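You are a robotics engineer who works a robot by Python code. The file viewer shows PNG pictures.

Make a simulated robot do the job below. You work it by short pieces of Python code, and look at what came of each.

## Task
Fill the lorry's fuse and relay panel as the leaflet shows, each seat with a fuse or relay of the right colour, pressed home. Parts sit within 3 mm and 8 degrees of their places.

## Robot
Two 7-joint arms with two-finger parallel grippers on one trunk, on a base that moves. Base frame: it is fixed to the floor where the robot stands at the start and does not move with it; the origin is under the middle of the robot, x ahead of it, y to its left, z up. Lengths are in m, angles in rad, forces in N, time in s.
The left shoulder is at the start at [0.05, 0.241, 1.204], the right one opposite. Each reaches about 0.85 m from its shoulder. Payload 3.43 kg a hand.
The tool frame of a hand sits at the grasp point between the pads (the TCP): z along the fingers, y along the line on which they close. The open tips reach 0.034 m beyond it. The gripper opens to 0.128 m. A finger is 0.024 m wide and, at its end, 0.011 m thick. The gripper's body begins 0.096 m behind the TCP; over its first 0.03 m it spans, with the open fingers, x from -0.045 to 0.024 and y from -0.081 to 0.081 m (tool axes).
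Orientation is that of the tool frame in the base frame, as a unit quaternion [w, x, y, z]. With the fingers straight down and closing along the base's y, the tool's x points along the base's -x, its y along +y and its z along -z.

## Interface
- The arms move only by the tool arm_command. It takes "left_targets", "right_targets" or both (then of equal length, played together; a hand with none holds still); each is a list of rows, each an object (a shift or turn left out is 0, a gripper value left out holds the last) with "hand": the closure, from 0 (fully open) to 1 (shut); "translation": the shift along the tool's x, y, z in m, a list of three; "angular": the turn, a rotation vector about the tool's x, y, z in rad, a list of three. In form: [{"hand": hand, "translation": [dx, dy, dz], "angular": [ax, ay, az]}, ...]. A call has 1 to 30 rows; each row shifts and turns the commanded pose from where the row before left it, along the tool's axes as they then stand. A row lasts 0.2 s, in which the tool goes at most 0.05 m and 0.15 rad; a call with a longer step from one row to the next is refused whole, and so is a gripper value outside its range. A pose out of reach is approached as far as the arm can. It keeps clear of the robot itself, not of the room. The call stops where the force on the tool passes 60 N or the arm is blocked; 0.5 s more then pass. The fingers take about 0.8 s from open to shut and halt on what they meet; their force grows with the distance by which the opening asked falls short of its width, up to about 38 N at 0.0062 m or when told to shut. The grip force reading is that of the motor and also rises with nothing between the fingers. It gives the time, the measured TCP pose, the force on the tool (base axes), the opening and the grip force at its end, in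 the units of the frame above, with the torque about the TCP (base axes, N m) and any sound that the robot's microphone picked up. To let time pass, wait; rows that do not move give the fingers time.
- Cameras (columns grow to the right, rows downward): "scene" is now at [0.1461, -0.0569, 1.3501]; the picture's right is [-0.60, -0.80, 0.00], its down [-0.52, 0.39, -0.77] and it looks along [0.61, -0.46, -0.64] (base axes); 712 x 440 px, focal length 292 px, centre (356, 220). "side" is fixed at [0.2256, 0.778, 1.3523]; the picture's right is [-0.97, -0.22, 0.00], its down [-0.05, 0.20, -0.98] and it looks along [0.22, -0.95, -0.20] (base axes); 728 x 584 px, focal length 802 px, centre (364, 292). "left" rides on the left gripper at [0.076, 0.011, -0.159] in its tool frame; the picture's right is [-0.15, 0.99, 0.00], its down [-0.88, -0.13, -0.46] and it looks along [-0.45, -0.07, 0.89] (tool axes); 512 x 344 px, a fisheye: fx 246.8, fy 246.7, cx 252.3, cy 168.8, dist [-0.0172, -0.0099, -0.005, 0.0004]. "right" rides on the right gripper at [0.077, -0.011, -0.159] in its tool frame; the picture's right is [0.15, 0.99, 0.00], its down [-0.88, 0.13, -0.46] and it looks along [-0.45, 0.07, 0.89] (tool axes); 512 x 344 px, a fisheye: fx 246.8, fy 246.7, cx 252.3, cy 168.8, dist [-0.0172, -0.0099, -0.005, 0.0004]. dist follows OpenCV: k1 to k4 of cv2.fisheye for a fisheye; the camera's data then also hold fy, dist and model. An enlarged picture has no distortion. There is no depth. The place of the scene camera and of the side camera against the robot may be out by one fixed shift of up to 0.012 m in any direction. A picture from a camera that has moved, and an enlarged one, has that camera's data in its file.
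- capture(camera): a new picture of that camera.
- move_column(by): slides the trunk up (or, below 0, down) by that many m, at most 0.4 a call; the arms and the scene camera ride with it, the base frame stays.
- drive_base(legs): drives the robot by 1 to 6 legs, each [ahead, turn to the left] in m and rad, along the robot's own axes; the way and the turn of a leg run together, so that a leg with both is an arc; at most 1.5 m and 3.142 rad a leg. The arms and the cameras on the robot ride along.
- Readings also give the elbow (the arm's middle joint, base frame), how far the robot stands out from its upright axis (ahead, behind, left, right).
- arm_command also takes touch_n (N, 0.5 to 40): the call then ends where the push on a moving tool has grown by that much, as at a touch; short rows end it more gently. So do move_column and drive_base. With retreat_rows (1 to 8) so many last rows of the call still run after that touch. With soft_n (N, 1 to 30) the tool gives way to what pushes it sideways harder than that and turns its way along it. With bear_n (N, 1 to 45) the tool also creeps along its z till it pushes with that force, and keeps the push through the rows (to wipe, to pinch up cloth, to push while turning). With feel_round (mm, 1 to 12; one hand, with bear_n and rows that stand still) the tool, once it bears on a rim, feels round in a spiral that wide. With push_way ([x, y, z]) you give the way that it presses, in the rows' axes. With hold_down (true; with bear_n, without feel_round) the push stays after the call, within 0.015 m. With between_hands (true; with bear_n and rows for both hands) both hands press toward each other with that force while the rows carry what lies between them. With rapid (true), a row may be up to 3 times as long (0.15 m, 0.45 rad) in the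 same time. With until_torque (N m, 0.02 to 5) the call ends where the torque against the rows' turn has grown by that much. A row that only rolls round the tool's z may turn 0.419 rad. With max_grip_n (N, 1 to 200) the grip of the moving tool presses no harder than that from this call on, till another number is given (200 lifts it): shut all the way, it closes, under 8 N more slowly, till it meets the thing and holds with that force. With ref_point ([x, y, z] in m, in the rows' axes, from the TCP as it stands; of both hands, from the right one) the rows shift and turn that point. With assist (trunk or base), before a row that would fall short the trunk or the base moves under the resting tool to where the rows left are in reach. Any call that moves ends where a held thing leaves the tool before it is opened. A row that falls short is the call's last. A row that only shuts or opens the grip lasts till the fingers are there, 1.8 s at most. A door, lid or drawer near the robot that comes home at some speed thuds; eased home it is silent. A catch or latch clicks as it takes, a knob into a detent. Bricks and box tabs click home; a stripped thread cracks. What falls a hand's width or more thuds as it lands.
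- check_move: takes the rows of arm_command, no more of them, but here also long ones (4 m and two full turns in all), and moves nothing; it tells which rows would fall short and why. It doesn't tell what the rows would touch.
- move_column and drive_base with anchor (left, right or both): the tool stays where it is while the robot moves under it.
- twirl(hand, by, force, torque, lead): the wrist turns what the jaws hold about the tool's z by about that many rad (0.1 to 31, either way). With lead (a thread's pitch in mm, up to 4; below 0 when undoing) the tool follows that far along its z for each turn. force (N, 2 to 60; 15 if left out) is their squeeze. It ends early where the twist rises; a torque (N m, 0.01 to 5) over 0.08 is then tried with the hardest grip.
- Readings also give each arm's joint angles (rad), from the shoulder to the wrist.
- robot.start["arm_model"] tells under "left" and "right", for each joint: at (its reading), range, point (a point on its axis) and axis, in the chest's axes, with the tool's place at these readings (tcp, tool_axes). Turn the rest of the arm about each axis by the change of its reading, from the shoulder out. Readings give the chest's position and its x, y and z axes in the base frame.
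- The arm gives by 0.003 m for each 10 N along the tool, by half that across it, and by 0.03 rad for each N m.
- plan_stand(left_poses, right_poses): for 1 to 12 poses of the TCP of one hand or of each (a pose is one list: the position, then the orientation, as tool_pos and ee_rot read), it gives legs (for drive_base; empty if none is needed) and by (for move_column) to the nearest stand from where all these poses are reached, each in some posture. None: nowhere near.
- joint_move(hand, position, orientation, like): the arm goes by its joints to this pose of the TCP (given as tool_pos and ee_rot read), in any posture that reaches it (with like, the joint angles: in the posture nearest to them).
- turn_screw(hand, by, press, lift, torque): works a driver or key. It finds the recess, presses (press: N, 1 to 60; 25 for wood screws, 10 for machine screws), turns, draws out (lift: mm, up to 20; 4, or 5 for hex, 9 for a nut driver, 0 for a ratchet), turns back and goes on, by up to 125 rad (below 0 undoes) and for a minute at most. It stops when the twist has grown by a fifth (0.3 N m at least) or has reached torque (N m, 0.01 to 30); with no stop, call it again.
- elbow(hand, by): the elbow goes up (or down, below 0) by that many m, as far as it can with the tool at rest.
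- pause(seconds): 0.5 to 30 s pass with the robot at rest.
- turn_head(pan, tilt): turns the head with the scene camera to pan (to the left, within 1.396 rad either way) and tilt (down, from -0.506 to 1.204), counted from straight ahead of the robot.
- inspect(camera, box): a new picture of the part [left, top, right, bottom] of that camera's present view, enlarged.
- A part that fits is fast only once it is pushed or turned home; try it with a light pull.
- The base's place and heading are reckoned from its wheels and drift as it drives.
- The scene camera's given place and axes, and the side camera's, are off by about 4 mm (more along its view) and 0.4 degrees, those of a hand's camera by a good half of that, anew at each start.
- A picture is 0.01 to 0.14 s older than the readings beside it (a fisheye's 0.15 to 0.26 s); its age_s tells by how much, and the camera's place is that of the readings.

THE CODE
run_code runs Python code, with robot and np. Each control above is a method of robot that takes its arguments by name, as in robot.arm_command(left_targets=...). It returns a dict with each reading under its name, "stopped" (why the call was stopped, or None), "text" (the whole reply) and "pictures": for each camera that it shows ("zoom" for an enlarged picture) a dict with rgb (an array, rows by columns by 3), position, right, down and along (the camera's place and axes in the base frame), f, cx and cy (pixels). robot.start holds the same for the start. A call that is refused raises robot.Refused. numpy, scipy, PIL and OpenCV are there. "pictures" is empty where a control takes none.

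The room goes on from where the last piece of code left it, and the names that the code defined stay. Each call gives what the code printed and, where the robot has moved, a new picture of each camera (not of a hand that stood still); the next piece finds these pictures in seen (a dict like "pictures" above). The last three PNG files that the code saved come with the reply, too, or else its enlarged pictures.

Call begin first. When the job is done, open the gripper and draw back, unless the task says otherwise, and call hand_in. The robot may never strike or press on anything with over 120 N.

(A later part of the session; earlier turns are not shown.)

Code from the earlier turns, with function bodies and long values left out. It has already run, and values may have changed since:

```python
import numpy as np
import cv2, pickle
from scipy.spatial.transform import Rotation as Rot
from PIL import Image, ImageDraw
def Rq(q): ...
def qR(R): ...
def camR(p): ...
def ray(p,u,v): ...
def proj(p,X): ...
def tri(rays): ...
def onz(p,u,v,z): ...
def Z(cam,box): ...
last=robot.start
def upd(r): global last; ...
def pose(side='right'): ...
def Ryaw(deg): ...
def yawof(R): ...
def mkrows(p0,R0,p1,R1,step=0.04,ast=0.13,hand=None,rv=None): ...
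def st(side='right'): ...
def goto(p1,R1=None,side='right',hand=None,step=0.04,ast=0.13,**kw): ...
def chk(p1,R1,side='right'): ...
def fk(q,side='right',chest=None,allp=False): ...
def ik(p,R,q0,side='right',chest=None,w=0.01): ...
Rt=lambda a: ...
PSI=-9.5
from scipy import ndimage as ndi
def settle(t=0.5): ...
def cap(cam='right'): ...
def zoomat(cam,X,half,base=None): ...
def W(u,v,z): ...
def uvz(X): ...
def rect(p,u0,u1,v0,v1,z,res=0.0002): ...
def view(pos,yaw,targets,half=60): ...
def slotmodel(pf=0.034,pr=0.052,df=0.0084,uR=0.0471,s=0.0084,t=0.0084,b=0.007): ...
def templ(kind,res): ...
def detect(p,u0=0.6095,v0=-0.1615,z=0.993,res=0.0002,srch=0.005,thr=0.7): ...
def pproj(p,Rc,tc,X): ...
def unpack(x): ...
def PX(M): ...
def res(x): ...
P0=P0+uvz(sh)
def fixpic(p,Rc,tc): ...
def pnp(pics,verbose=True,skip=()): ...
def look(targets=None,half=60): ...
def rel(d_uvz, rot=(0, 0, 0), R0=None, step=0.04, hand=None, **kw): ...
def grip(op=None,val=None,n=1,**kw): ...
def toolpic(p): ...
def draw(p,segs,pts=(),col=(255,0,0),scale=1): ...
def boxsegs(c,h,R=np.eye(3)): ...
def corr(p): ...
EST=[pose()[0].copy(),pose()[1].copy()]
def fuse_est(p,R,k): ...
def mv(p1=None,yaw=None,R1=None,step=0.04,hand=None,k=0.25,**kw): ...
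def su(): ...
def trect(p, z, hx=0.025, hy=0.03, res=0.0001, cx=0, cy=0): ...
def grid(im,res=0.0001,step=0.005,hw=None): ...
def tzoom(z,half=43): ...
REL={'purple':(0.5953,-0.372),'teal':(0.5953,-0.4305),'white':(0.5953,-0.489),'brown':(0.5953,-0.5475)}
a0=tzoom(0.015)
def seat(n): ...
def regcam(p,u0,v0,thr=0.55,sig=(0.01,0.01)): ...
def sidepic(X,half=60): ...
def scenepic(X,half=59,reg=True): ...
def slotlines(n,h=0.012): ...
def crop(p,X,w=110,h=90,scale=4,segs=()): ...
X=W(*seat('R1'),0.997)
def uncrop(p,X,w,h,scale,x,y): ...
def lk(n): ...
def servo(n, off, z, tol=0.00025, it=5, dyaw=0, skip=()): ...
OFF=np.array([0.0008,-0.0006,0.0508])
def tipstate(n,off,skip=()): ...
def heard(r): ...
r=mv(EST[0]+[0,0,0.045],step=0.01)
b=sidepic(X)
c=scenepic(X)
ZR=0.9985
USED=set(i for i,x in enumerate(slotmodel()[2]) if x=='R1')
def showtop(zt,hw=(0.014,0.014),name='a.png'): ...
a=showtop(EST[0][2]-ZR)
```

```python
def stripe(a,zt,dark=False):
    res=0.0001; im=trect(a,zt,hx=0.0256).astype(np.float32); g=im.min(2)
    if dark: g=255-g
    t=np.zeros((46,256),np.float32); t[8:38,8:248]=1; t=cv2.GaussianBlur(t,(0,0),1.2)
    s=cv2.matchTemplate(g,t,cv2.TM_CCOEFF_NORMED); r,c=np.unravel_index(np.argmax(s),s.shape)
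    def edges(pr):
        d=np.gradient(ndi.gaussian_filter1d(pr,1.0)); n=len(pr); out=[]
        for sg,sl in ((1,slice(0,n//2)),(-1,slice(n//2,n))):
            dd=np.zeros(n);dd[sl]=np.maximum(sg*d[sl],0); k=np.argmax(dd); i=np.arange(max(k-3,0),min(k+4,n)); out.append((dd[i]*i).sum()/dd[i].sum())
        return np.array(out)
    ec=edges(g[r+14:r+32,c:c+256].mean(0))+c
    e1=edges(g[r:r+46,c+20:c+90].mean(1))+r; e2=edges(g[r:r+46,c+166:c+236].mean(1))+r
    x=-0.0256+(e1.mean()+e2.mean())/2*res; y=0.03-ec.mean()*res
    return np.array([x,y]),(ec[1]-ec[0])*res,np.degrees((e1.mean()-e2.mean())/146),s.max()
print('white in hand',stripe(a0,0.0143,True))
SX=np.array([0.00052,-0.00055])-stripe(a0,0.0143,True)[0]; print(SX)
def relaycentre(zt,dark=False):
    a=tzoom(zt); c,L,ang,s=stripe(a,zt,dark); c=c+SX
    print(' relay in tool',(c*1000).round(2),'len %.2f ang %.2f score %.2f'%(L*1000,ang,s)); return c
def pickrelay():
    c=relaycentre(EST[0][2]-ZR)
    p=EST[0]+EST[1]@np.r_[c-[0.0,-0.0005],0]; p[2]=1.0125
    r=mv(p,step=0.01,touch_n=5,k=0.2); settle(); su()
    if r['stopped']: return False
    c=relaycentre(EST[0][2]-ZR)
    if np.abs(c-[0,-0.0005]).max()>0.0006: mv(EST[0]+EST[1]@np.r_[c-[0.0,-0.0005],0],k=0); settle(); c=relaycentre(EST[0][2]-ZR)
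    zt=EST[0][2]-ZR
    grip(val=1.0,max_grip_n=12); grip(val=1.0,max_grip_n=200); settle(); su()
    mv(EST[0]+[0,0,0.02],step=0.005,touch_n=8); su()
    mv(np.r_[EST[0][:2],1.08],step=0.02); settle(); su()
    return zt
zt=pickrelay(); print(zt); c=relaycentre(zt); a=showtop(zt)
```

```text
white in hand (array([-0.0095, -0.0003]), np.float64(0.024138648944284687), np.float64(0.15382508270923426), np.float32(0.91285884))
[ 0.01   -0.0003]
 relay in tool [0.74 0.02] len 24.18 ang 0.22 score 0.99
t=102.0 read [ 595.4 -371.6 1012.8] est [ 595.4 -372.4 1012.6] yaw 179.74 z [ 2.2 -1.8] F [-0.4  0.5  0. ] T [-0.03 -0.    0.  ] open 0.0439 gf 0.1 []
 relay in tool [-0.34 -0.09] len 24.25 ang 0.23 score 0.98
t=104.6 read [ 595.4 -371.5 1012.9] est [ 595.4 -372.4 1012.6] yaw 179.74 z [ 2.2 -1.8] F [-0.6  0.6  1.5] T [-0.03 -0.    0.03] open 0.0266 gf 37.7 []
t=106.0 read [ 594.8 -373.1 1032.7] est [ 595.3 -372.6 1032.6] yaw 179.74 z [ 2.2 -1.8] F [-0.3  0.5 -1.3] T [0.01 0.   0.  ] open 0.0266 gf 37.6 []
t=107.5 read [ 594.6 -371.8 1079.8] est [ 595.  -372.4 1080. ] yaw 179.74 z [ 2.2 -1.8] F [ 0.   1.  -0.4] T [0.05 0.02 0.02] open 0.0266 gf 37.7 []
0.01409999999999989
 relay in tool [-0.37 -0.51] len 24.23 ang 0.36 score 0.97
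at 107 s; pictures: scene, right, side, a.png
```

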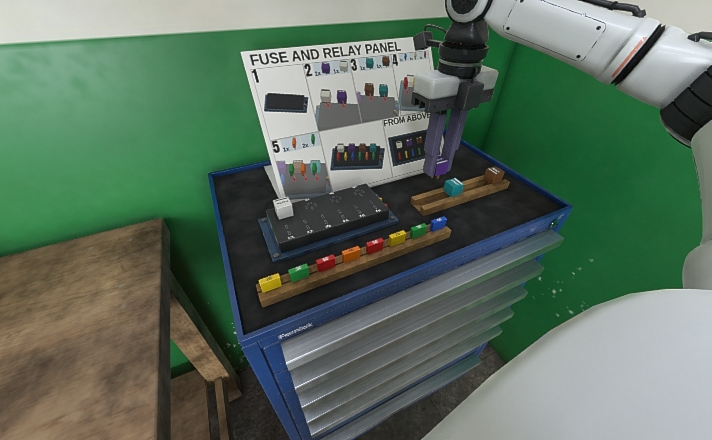

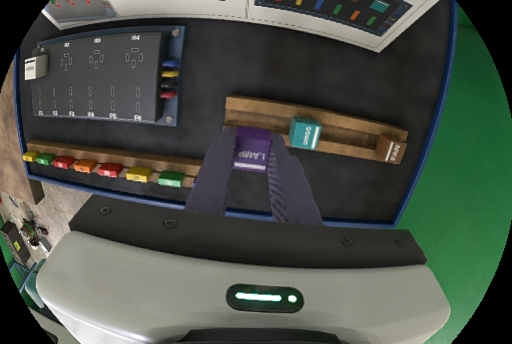

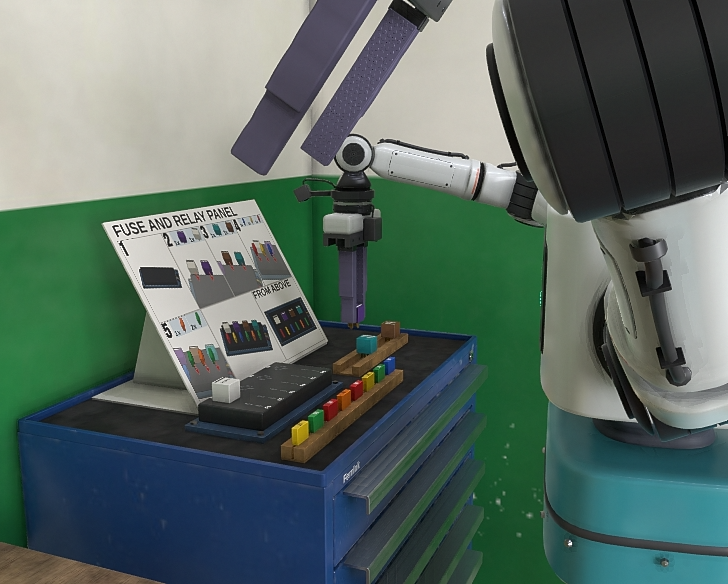

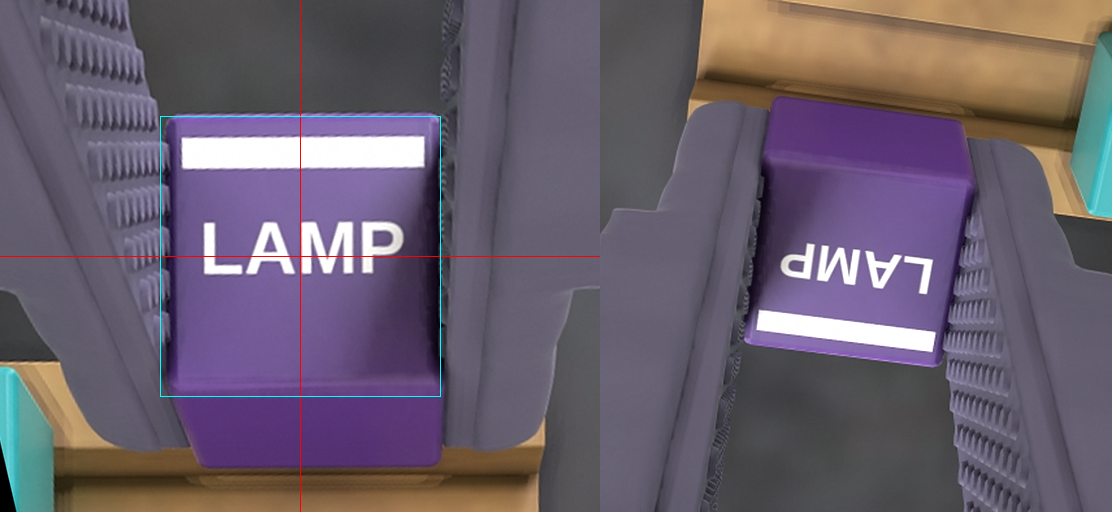

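```python
def servo(n,off,z,tol=0.00035,it=5,dyaw=0):
    tgt=W(*seat(n),P0[2]+z)
    for i in range(it):
        pt,Rt_,Rc,tc=pnp(lk(n),False,USED)
        tip=pt+Rt_@off; e=tgt-tip; Rw=Ryaw(PSI+dyaw); w=Rot.from_matrix(Rw@Rt_.T).as_rotvec()
        print(' err uvz',(uvz(e)*1000).round(2),'rot',(uvz(w)*1000).round(1))
        if np.abs(uvz(e)[:2]).max()<tol and abs(e[2])<0.001 and np.abs(w).max()<0.008: break
        if i==it-1: break
        w=np.where(np.abs(w)<np.array([0.005,0.005,0.008]),0,w)
        g=1.0 if i==0 else 0.7
        Rn=Rot.from_rotvec(w*0.7).as_matrix()@EST[1]
        mv(EST[0]+e*g-(Rn-EST[1])@off,R1=Rn,k=0,step=0.005); settle()
    return pt,Rt_
def showtips(n,name='a.png'):
    X=W(*seat(n),0.997); b=sidepic(X);c=scenepic(X)
    Image.fromarray(np.hstack([crop(b,X,80,60,4,slotlines(n)),crop(c,X,64,48,5,slotlines(n))])).save(name); return b,c
def over(n,off,ztravel=1.08):
    p=W(*seat(n),0)-Ryaw(PSI)@np.r_[off[:2],0]
    mv(np.r_[p[:2],ztravel],yaw=0); mv(np.r_[p[:2],P0[2]+off[2]+0.009],yaw=0,step=0.01,touch_n=5); settle(); su()
OFF=np.r_[c,zt+0.0365]
mv(W(0.62,-0.27,1.085),yaw=90)
over('R2',OFF); servo('R2',OFF,0.003); b,c=showtips('R2')
```

```text
t=115.8 read [ 657.6 -135.4 1051.5] est [ 658.3 -134.1 1050.8] yaw 0.10 z [-2.2  1.8] F [ 0.4  0.2 -0.7] T [ 0.   -0.01 -0.01] open 0.0266 gf 37.5 []
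 err uvz [ 0.05  0.96 -6.59] rot [-2.3 -5.2 -1.7]
 err uvz [ 0.36 -0.47  0.31] rot [-2.7 -4.9 -1.9]
 err uvz [-0.58  0.01  0.48] rot [-0.5 -3.4 -1.9]
 err uvz [-0.6   0.02  0.31] rot [-2.3 -4.7 -1.7]
 err uvz [ 0.24 -0.4   0.38] rot [-2.2 -4.9 -1.5]
reg n 21 rms 0.05 [-0.0002 -0.0001  0.0004  0.0001 -0.      0.0002]
at 120 s; pictures: scene, right, side, a.png
```

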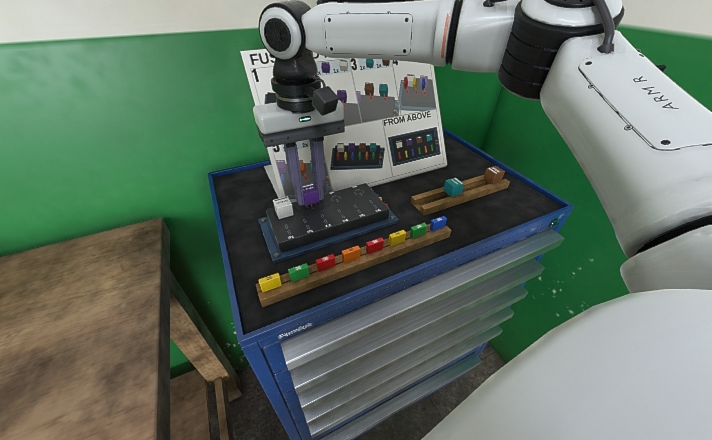

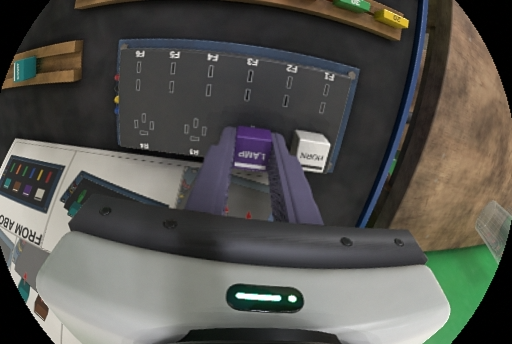

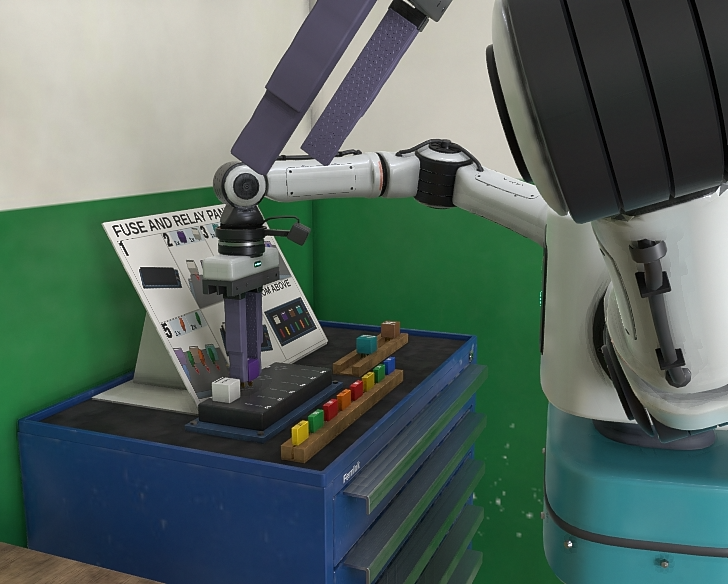

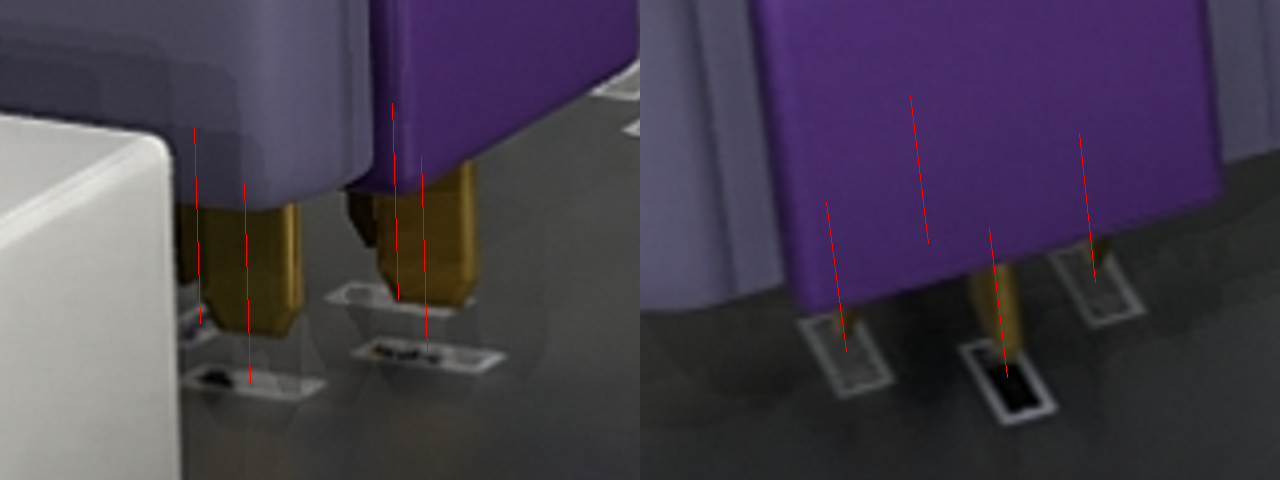

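```python
def enter(n,off,d=0.006):
    r=mv(EST[0]+[0,0,-d],k=0,step=0.001,touch_n=4); settle(); su(); return tipstate(n,off,USED)
def press(n,off,depth,fmax=24):
    snap=False
    for i in range(12):
        r=mv(EST[0]+[0,0,-0.003],k=0,step=0.001); h=heard(r); r=settle(); h+=heard(r); F=uvz(last['right_wrist_force'])
        print('F',F.round(1),h,end=''); e=tipstate(n,off,USED); snap|=any('snap' in x for x in h)
        if F[2]>fmax or (snap and F[2]>18) or r['stopped']: break
    return snap,e
def release(n,off,e,op,up=0.045):
    mv(np.r_[EST[0][:2],P0[2]+off[2]+e[2]-0.001],k=0,step=0.003); settle(); su()
    grip(op); r=mv(EST[0]+[0,0,up],step=0.01); settle(); su(); print(heard(r))
    USED.update(i for i,x in enumerate(slotmodel()[2]) if x==n)
def showseat(n,h,name='a.png'):
    X=W(*seat(n),P0[2]+h[2]); b=sidepic(X);c=scenepic(X); sg=boxsegs(X,np.array(h),Ryaw(PSI))
    Image.fromarray(np.hstack([crop(b,X,120,110,3,sg),crop(c,X,120,110,3,sg)])).save(name)
e=enter('R2',OFF)
if e[2]<-0.0018:
    snap,e=press('R2',OFF,0.0115)
    if snap and e[2]<-0.0105: release('R2',OFF,e,0.037)
showseat('R2',(0.014,0.014,0.0125))
```

```text
t=121.8 read [ 658.2 -133.8 1039.1] est [ 657.8 -133.5 1039. ] yaw 0.10 z [ 0.2 -2. ] F [0.7 0.  1.1] T [-0.09 -0.11 -0.01] open 0.0266 gf 37.7 []
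 tip rel seat [ 0.22  0.05 -2.64] yaw 0.09 z [ 0.2 -2.6]
F [ 0.2 -1.2  3.6] [] tip rel seat [ 0.21 -0.01 -4.1 ] yaw 0.12 z [-1.3 -0.1]
F [ 2.5 -1.5  6.5] [] tip rel seat [ 0.2  -0.06 -5.59] yaw 0.06 z [ 1.5 -0.7]
F [-1.1 -2.2 10. ] [] tip rel seat [ 0.25  0.03 -6.68] yaw 0.09 z [ 2.6 -3.1]
F [-0.4 -2.6 13.5] [] tip rel seat [ 0.21 -0.03 -7.42] yaw 0.02 z [ 5.1 -0.8]
F [ 1.  -3.9 12. ] ['heard: snap'] tip rel seat [  0.24   0.01 -10.81] yaw 0.02 z [ 4.9 -1.1]
F [ 0.3 -2.7 14.7] [] tip rel seat [  0.23   0.01 -11.89] yaw -0.01 z [3.7 1.8]
F [ 1.  -4.7 21.4] [] tip rel seat [  0.23   0.01 -11.91] yaw -0.01 z [3.9 2. ]
t=132.3 read [ 659.3 -132.9 1029.9] est [ 657.8 -133.5 1028.7] yaw -0.02 z [1.8 2.2] F [ 0.1 -0.7  1.3] T [-0.04 -0.06 -0.02] open 0.0266 gf 37.7 []
t=135.0 read [ 657.3 -132.7 1073. ] est [ 657.7 -133.3 1073.6] yaw -0.02 z [1.8 2.2] F [-0.3 -0.   0.1] T [0.01 0.03 0.02] open 0.0367 gf 0.1 []
[]
reg n 18 rms 0.03 [-0.0002 -0.     -0.0001 -0.      0.0002  0.0002]
at 135 s; pictures: scene, right, side, a.png
```

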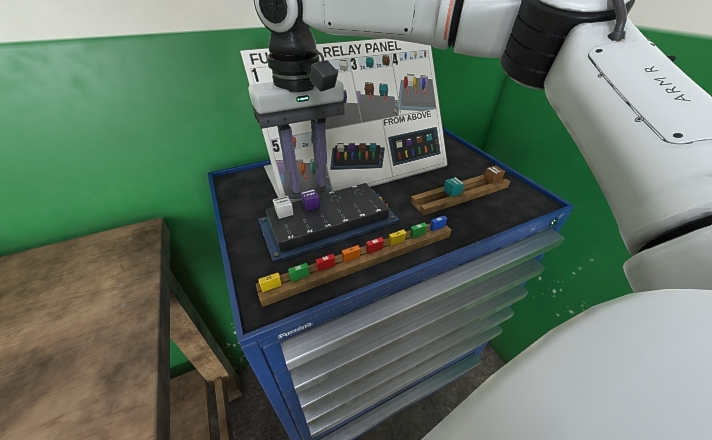

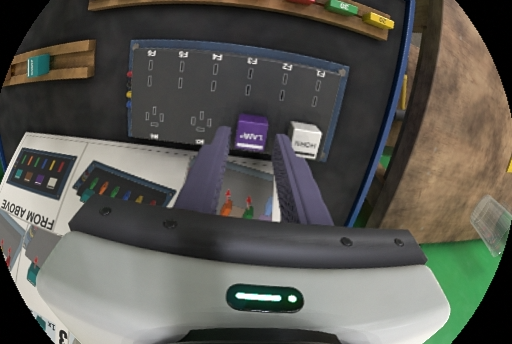

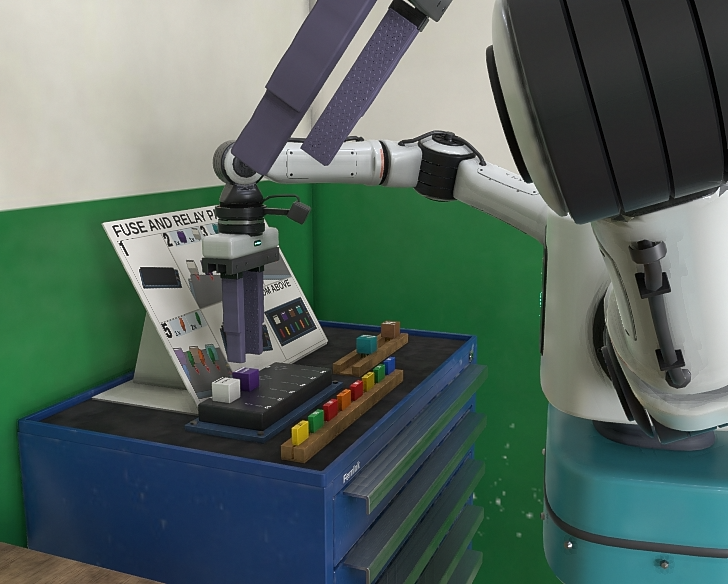

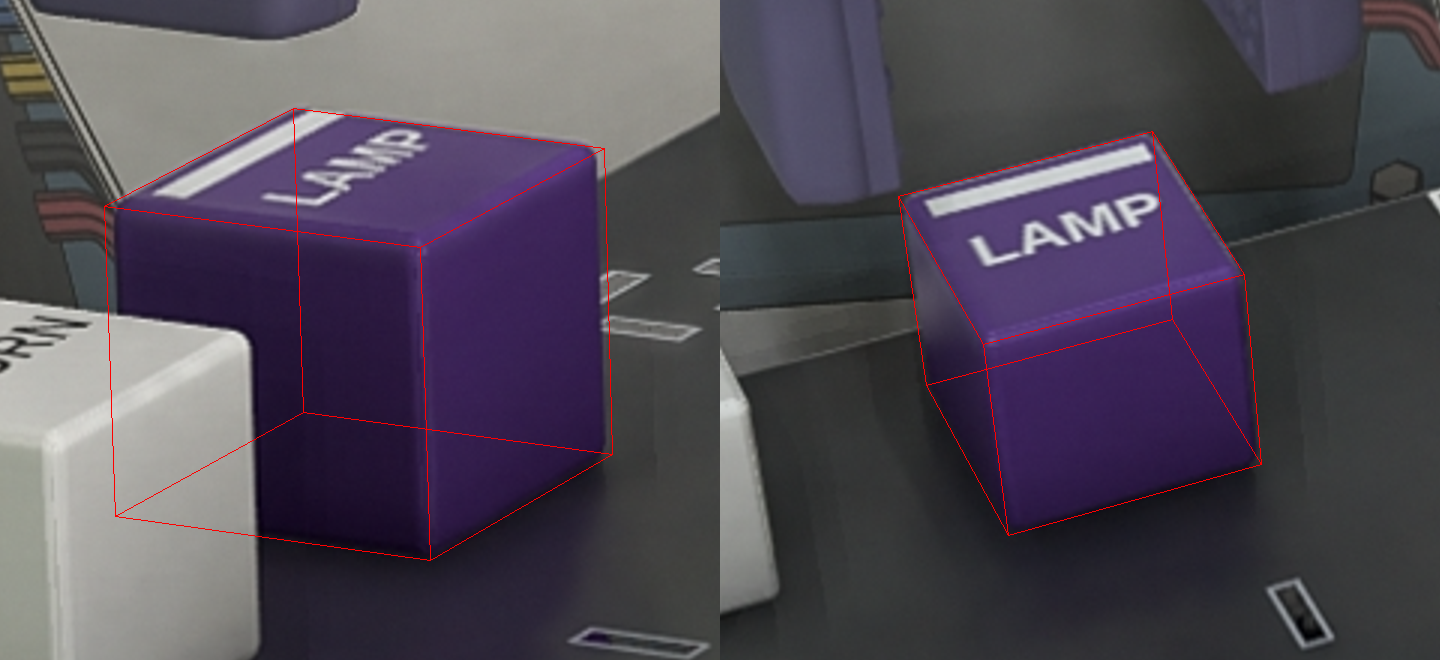

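```python
mv(W(0.60,-0.40,1.085),yaw=60,hand=1-0.044/0.128); mv(W(*REL['brown'],1.075),yaw=90); print(last['right_joint angles'],last['right_elbow'])
mv(W(*REL['brown'],1.042),yaw=90,step=0.02); settle(); su()
a=showtop(EST[0][2]-ZR); c=relaycentre(EST[0][2]-ZR)
```

```text
[2.058, 1.276, -1.885, 0.997, 1.604, -1.773, -1.707] [0.2236, -0.5323, 1.2509]
t=140.5 read [ 596.7 -547.2 1043. ] est [ 595.6 -547.5 1042.2] yaw 90.09 z [0. 0.] F [ 0.  -0.2  0.8] T [ 0.06  0.01 -0.01] open 0.0437 gf 0.1 []
 relay in tool [-0.93  1.11] len 24.28 ang -0.16 score 0.98
at 140 s; pictures: scene, right, side, a.png
```

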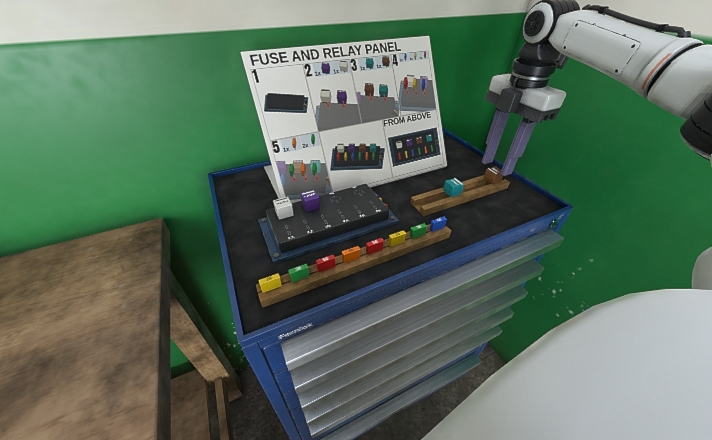

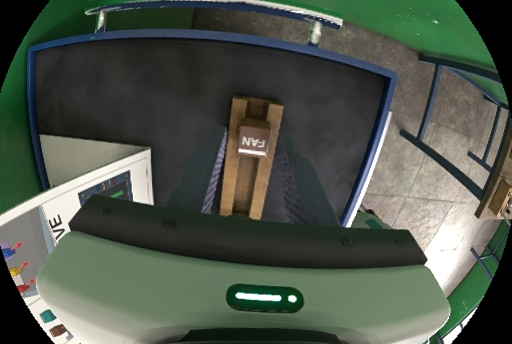

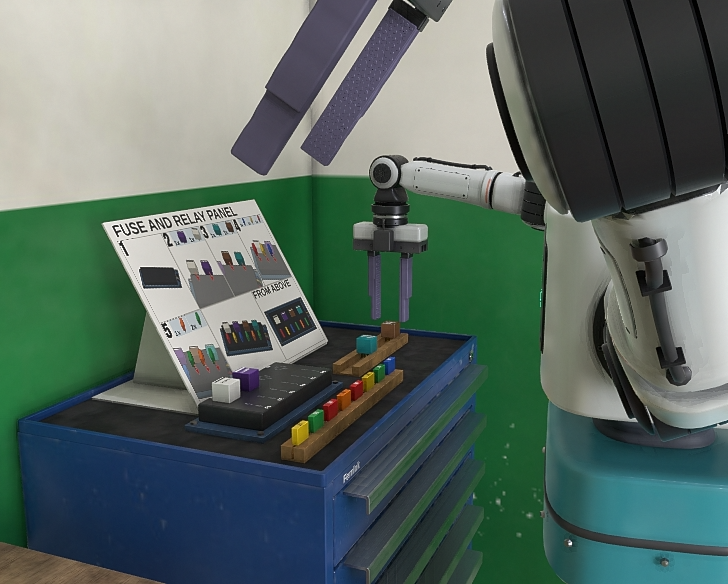

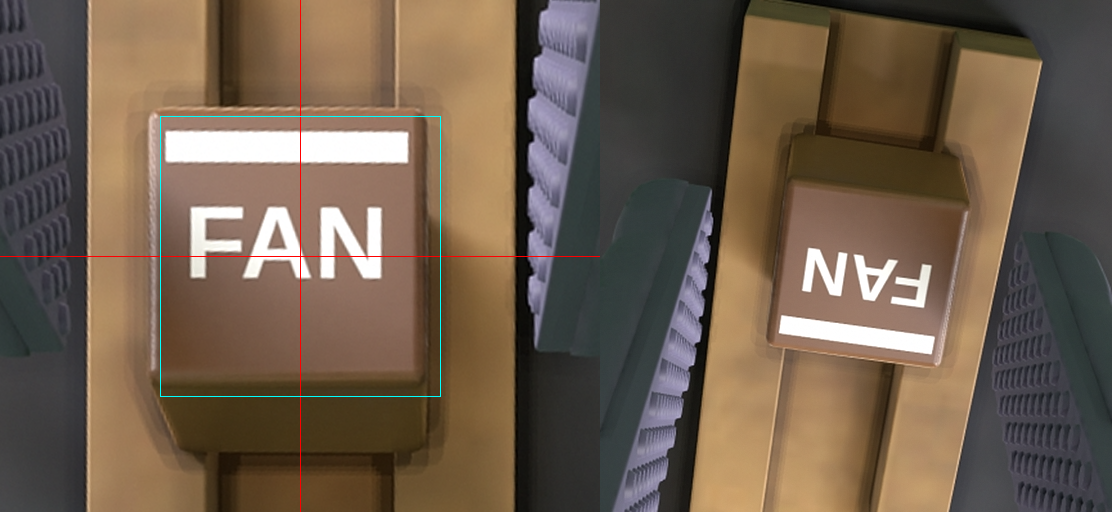

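```python
zt=pickrelay(); print(zt); c=relaycentre(zt); a=showtop(zt,name='b.png')
assert 0.025<last['right_opening']<0.029
OFF=np.r_[c,zt+0.0365]
mv(W(0.61,-0.36,1.085),yaw=30)
over('R3',OFF); servo('R3',OFF,0.003,tol=0.0004); b,c=showtips('R3')
```

```text
relay in tool [-0.93  1.11] len 24.25 ang -0.16 score 0.99
t=142.6 read [ 594.6 -545.4 1012.1] est [ 594.1 -546.3 1012.4] yaw 90.09 z [0. 0.] F [-0.   0.1 -0.5] T [ 0.01  0.   -0.04] open 0.0437 gf 0.1 []
 relay in tool [-0.16 -0.82] len 24.31 ang -0.19 score 0.98
t=145.4 read [ 594.7 -545.4 1012.1] est [ 594.1 -546.3 1012.4] yaw 90.26 z [ 1.5 -1.3] F [0.7 0.  0.4] T [0.02 0.   0.03] open 0.027 gf 37.2 []
t=146.8 read [ 594.5 -546.3 1033.1] est [ 594.2 -546.3 1032.6] yaw 90.26 z [2.8 0.2] F [-0.1 -0.3 -0.4] T [ 0.03  0.   -0.02] open 0.027 gf 37.4 []
t=148.3 read [ 594.6 -546.  1079.5] est [ 594.2 -546.2 1079.7] yaw 90.26 z [ 1.5 -1.3] F [-0.9  0.7  0. ] T [-0.02  0.01  0.02] open 0.027 gf 37.7 []
0.013919999999999821
 relay in tool [ 0.   -0.59] len 24.28 ang 0.00 score 0.97
t=154.1 read [ 658.8 -184.1 1051.1] est [ 658.9 -185.3 1050.5] yaw -0.14 z [1.7 4.2] F [0.2 0.  0. ] T [ 0.01 -0.02  0.03] open 0.027 gf 37.7 []
 err uvz [-0.38 -0.59 -5.12] rot [-2.2 -0.1  0.9]
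 err uvz [-0.57  0.8  -0.41] rot [-2.5 -0.7  1.3]
 err uvz [-0.02  0.22 -0.37] rot [-1.9  2.   0.9]
reg n 18 rms 0.04 [-0.0002  0.      0.0013 -0.0001 -0.0001  0.0002]
at 156 s; pictures: scene, right, side, b.png, a.png
```

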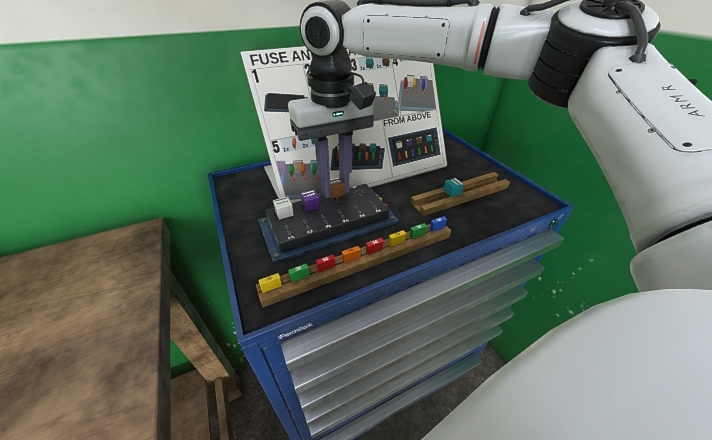

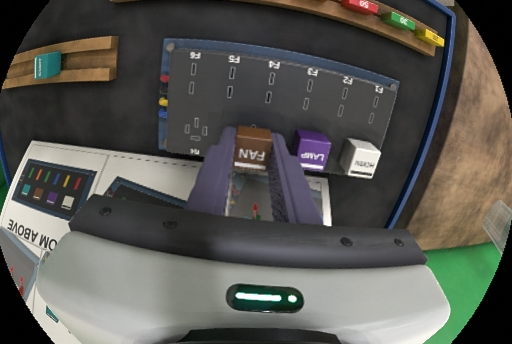

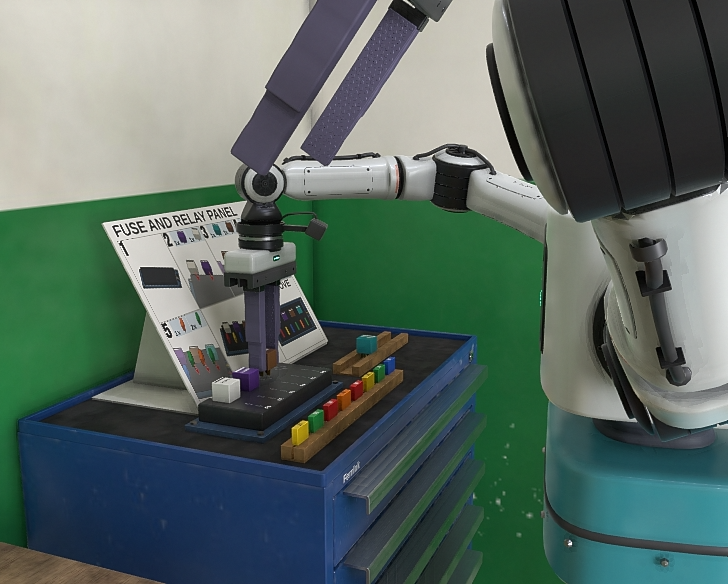

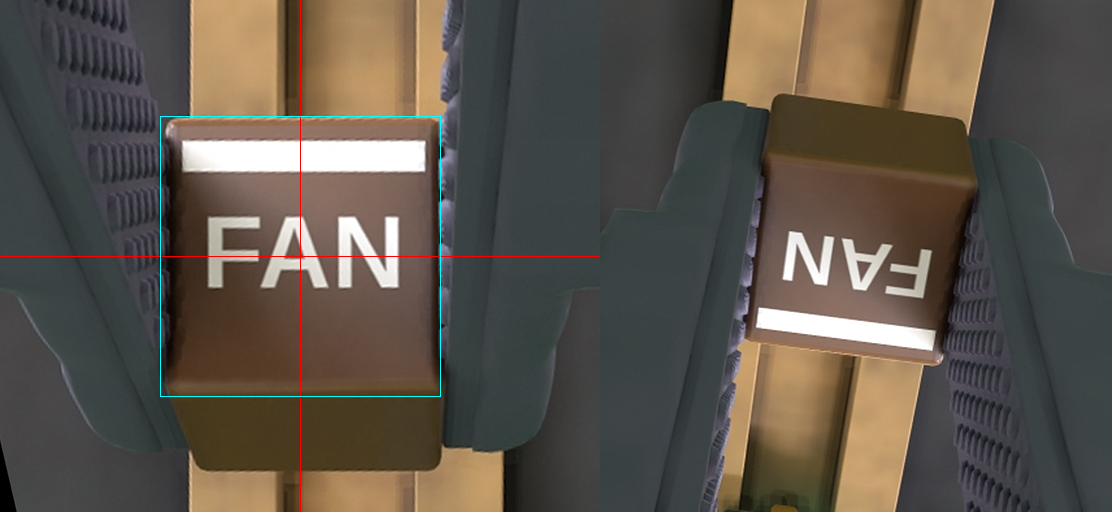

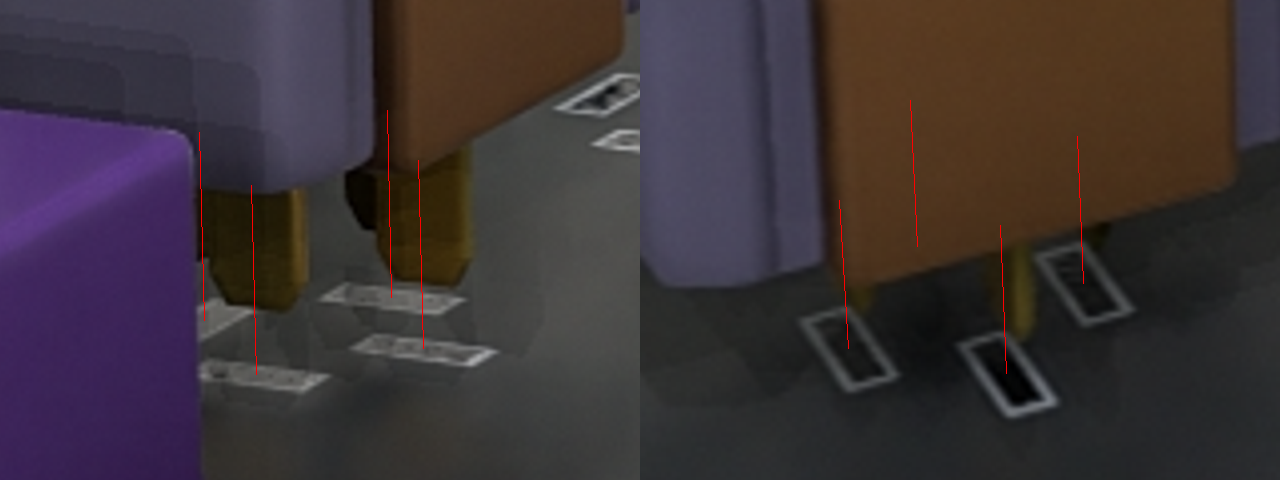

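```python
mv(EST[0]+W(0,0.0002,-0.0008),k=0)
e=enter('R3',OFF)
if e[2]<-0.0018:
    snap,e=press('R3',OFF,0.0115)
    if snap and e[2]<-0.0105: release('R3',OFF,e,0.037)
showseat('R3',(0.014,0.014,0.0125))
```

```text
t=159.1 read [ 658.7 -185.2 1038.6] est [ 658.2 -185.1 1038.3] yaw -0.02 z [5.8 2.5] F [ 2.3 -0.4  1.6] T [-0.06 -0.13  0.02] open 0.027 gf 37.9 []
 tip rel seat [ 0.22 -0.1  -3.08] yaw -0.06 z [ 7.5 -0. ]
F [ 1.2 -1.3  4.1] [] tip rel seat [ 0.24 -0.14 -5.38] yaw -0.09 z [1.8 0.7]
F [-0.4 -0.9  6.3] [] tip rel seat [ 0.31 -0.11 -6.23] yaw -0.05 z [ 6.4 -1.4]
F [ 1.  -2.4 10.7] [] tip rel seat [ 0.24 -0.17 -7.23] yaw -0.08 z [ 4.2 -0.9]
F [ 0.2 -3.2 14.4] [] tip rel seat [ 0.25 -0.17 -8.11] yaw -0.09 z [ 5.1 -1.5]
F [ 0.2 -2.2 12.1] ['heard: snap'] tip rel seat [  0.28  -0.17 -12.32] yaw -0.07 z [ 4.5 -1.4]
F [ 1.3 -2.8 16.7] [] tip rel seat [  0.36  -0.1  -12.28] yaw -0.05 z [ 8.4 -1.7]
F [-0.5 -3.2 22.2] [] tip rel seat [  0.37  -0.1  -12.3 ] yaw -0.06 z [ 8.6 -1.9]
t=169.3 read [ 658.6 -185.3 1029.3] est [ 658.2 -185.1 1028.1] yaw -0.14 z [4.  0.3] F [2.1 1.6 1.8] T [-0.06 -0.01 -0.04] open 0.027 gf 37.4 []
t=172.3 read [ 656.2 -185.8 1072.1] est [ 657.6 -185.3 1072.8] yaw -0.26 z [-1.7 -4.1] F [-0.1  0.3 -0.3] T [-0.    0.03 -0.01] open 0.0367 gf 0.1 []
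[]
reg n 15 rms 0.03 [-0.0001 -0.     -0.0002 -0.      0.0002  0.0003]
at 172 s; pictures: scene, right, side, a.png
```

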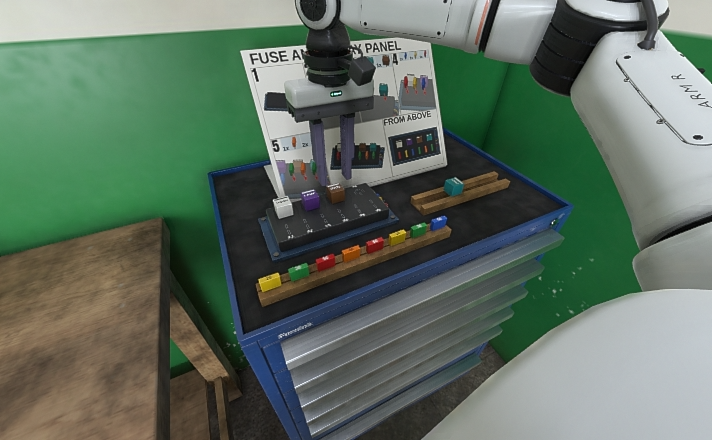

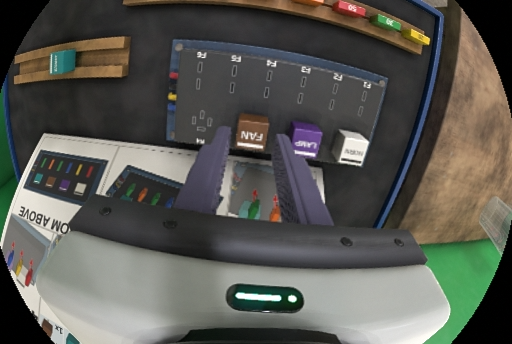

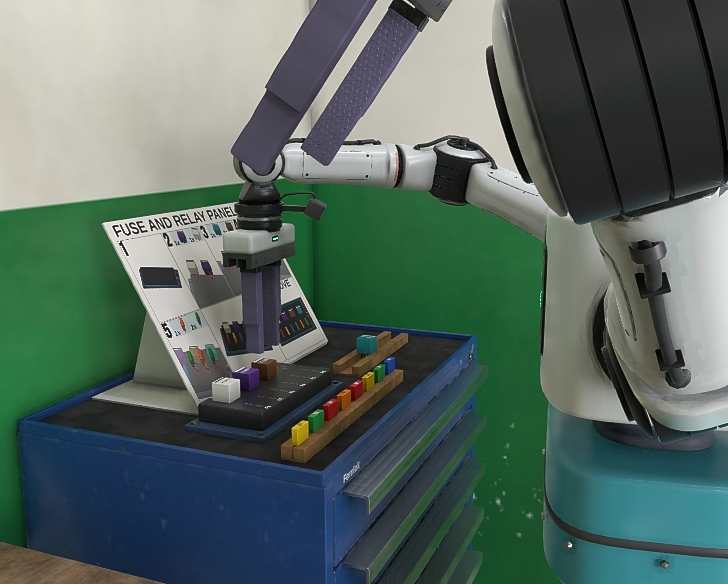

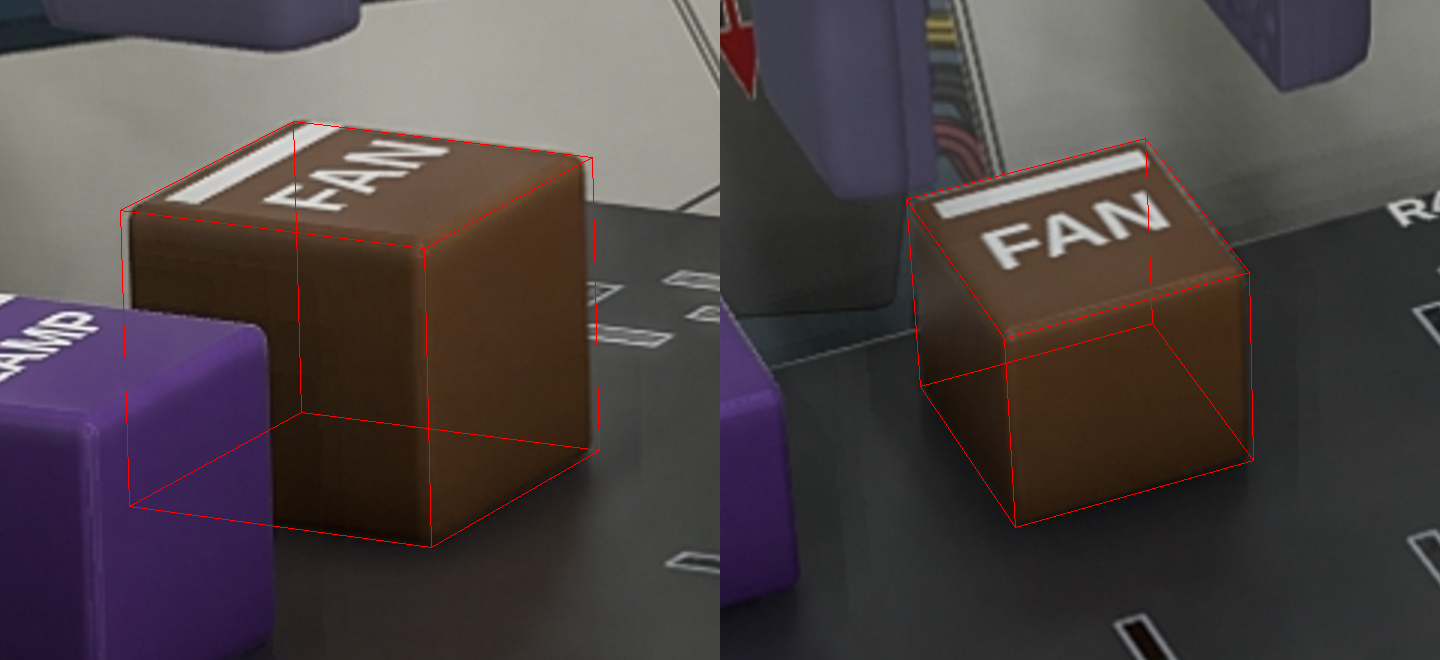

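```python
mv(W(0.5945,-0.43,1.078),yaw=-90,hand=1-0.044/0.128); print(last['right_joint angles'],last['right_elbow'])
mv(W(0.5945,-0.43,1.042),yaw=-90,step=0.02); settle(); su()
a=showtop(EST[0][2]-ZR); c=relaycentre(EST[0][2]-ZR)
```

```text
[2.169, 1.26, -2.005, 1.381, 1.716, -1.744, 1.831] [0.2202, -0.5288, 1.2617]
t=176.6 read [ 596.  -430.2 1041.3] est [ 594.8 -430.2 1041.8] yaw -89.99 z [-5.6 -0.5] F [-0.2  0.1 -0.4] T [-0.   -0.03  0.  ] open 0.0438 gf 0.0 []
 relay in tool [-0.24 -1.17] len 24.30 ang -0.18 score 0.98
at 177 s; pictures: scene, right, side, a.png
```

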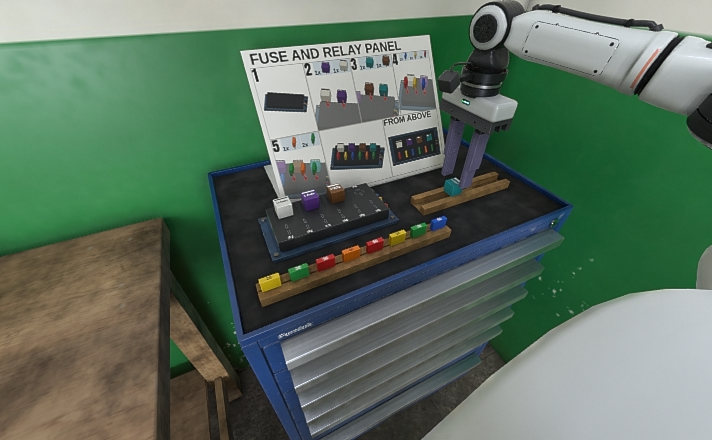

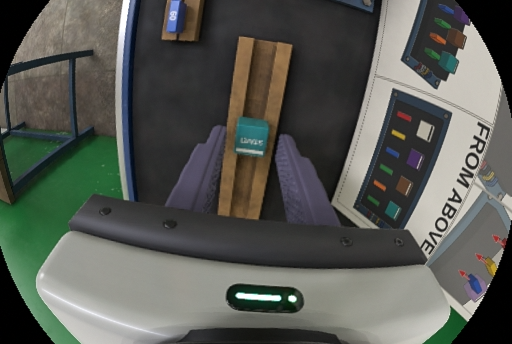

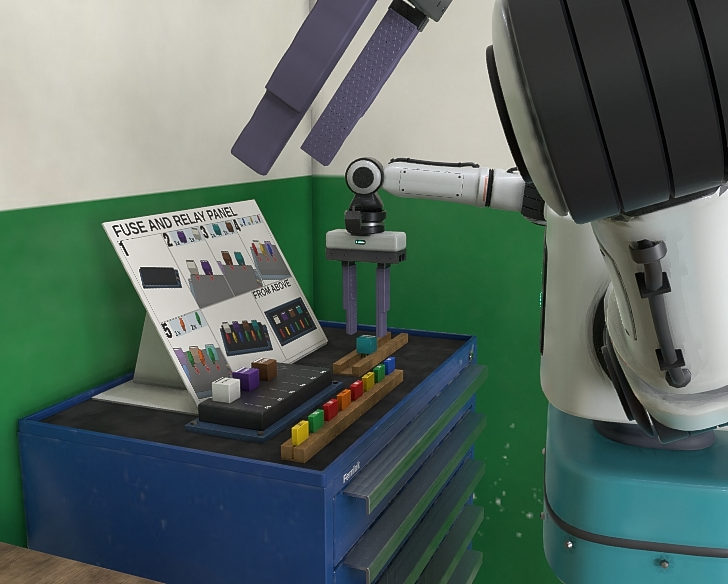

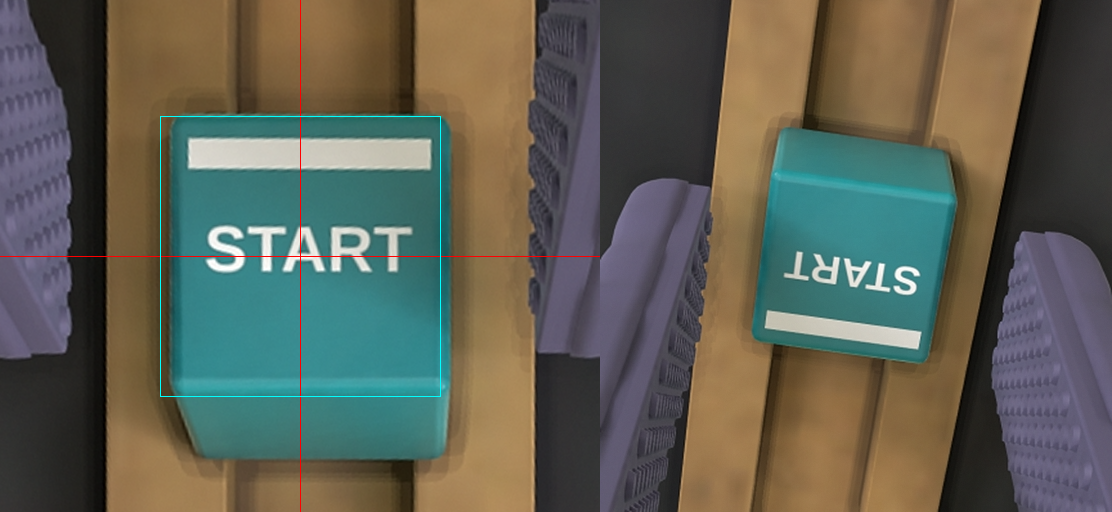

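```python
zt=pickrelay(); print(zt); c=relaycentre(zt); a=showtop(zt,name='b.png')
assert 0.025<last['right_opening']<0.029
OFF=np.r_[c+[0.0002,0],zt+0.0361]
over('R4',OFF); servo('R4',OFF,0.003,tol=0.0004); b,c=showtips('R4')
```

```text
relay in tool [-0.24 -1.18] len 24.30 ang -0.18 score 0.98
t=178.7 read [ 595.  -430.2 1012.5] est [ 594.3 -430.4 1012.5] yaw -89.99 z [-5.6 -0.5] F [ 0.1 -0.4 -0.4] T [ 0.02 -0.02  0.01] open 0.0438 gf 0.1 []
 relay in tool [-0.65 -0.54] len 24.26 ang -0.20 score 0.97
 relay in tool [ 0.35 -0.13] len 24.24 ang -0.21 score 0.97
t=182.4 read [ 593.8 -431.5 1012.3] est [ 594.2 -431.1 1012.5] yaw -89.99 z [-5.6 -0.5] F [ 0.8 -0.4  0.2] T [ 0.01 -0.02  0.03] open 0.0266 gf 37.9 []
t=183.9 read [ 595.5 -430.6 1033.6] est [ 594.6 -431.  1032.7] yaw -89.99 z [-5.6 -0.5] F [-0.4 -0.7 -0.2] T [-0.01 -0.01  0.02] open 0.0266 gf 37.0 []
t=185.4 read [ 595.  -430.5 1080.3] est [ 594.9 -430.9 1080.3] yaw -89.99 z [-5.6 -0.5] F [-0.3  0.8 -0.3] T [0.03 0.05 0.01] open 0.0266 gf 37.7 []
0.01396020647189633
 relay in tool [ 0.32 -0.65] len 24.19 ang -0.05 score 0.97
t=190.6 read [ 659.  -237.6 1049.3] est [ 659.4 -237.6 1049.9] yaw -0.02 z [ 4.1 -1.7] F [-0.4 -0.4  0.3] T [ 0.03 -0.04  0.01] open 0.0266 gf 37.2 []
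 err uvz [-0.25  0.03 -6.22] rot [3.5 5.  2. ]
 err uvz [-0.4  -0.12  0.63] rot [3.5 4.2 1.9]
 err uvz [-0.45 -0.1   0.43] rot [3.5 4.4 1.9]
 err uvz [-0.49 -0.06 -0.42] rot [2.8 4.3 2.1]
 err uvz [-0.05  0.9  -0.22] rot [2.7 4.1 2.3]
reg n 12 rms 0.04 [-0.0003 -0.     -0.0008 -0.     -0.0002  0.0005]
at 195 s; pictures: scene, right, side, b.png, a.png
```

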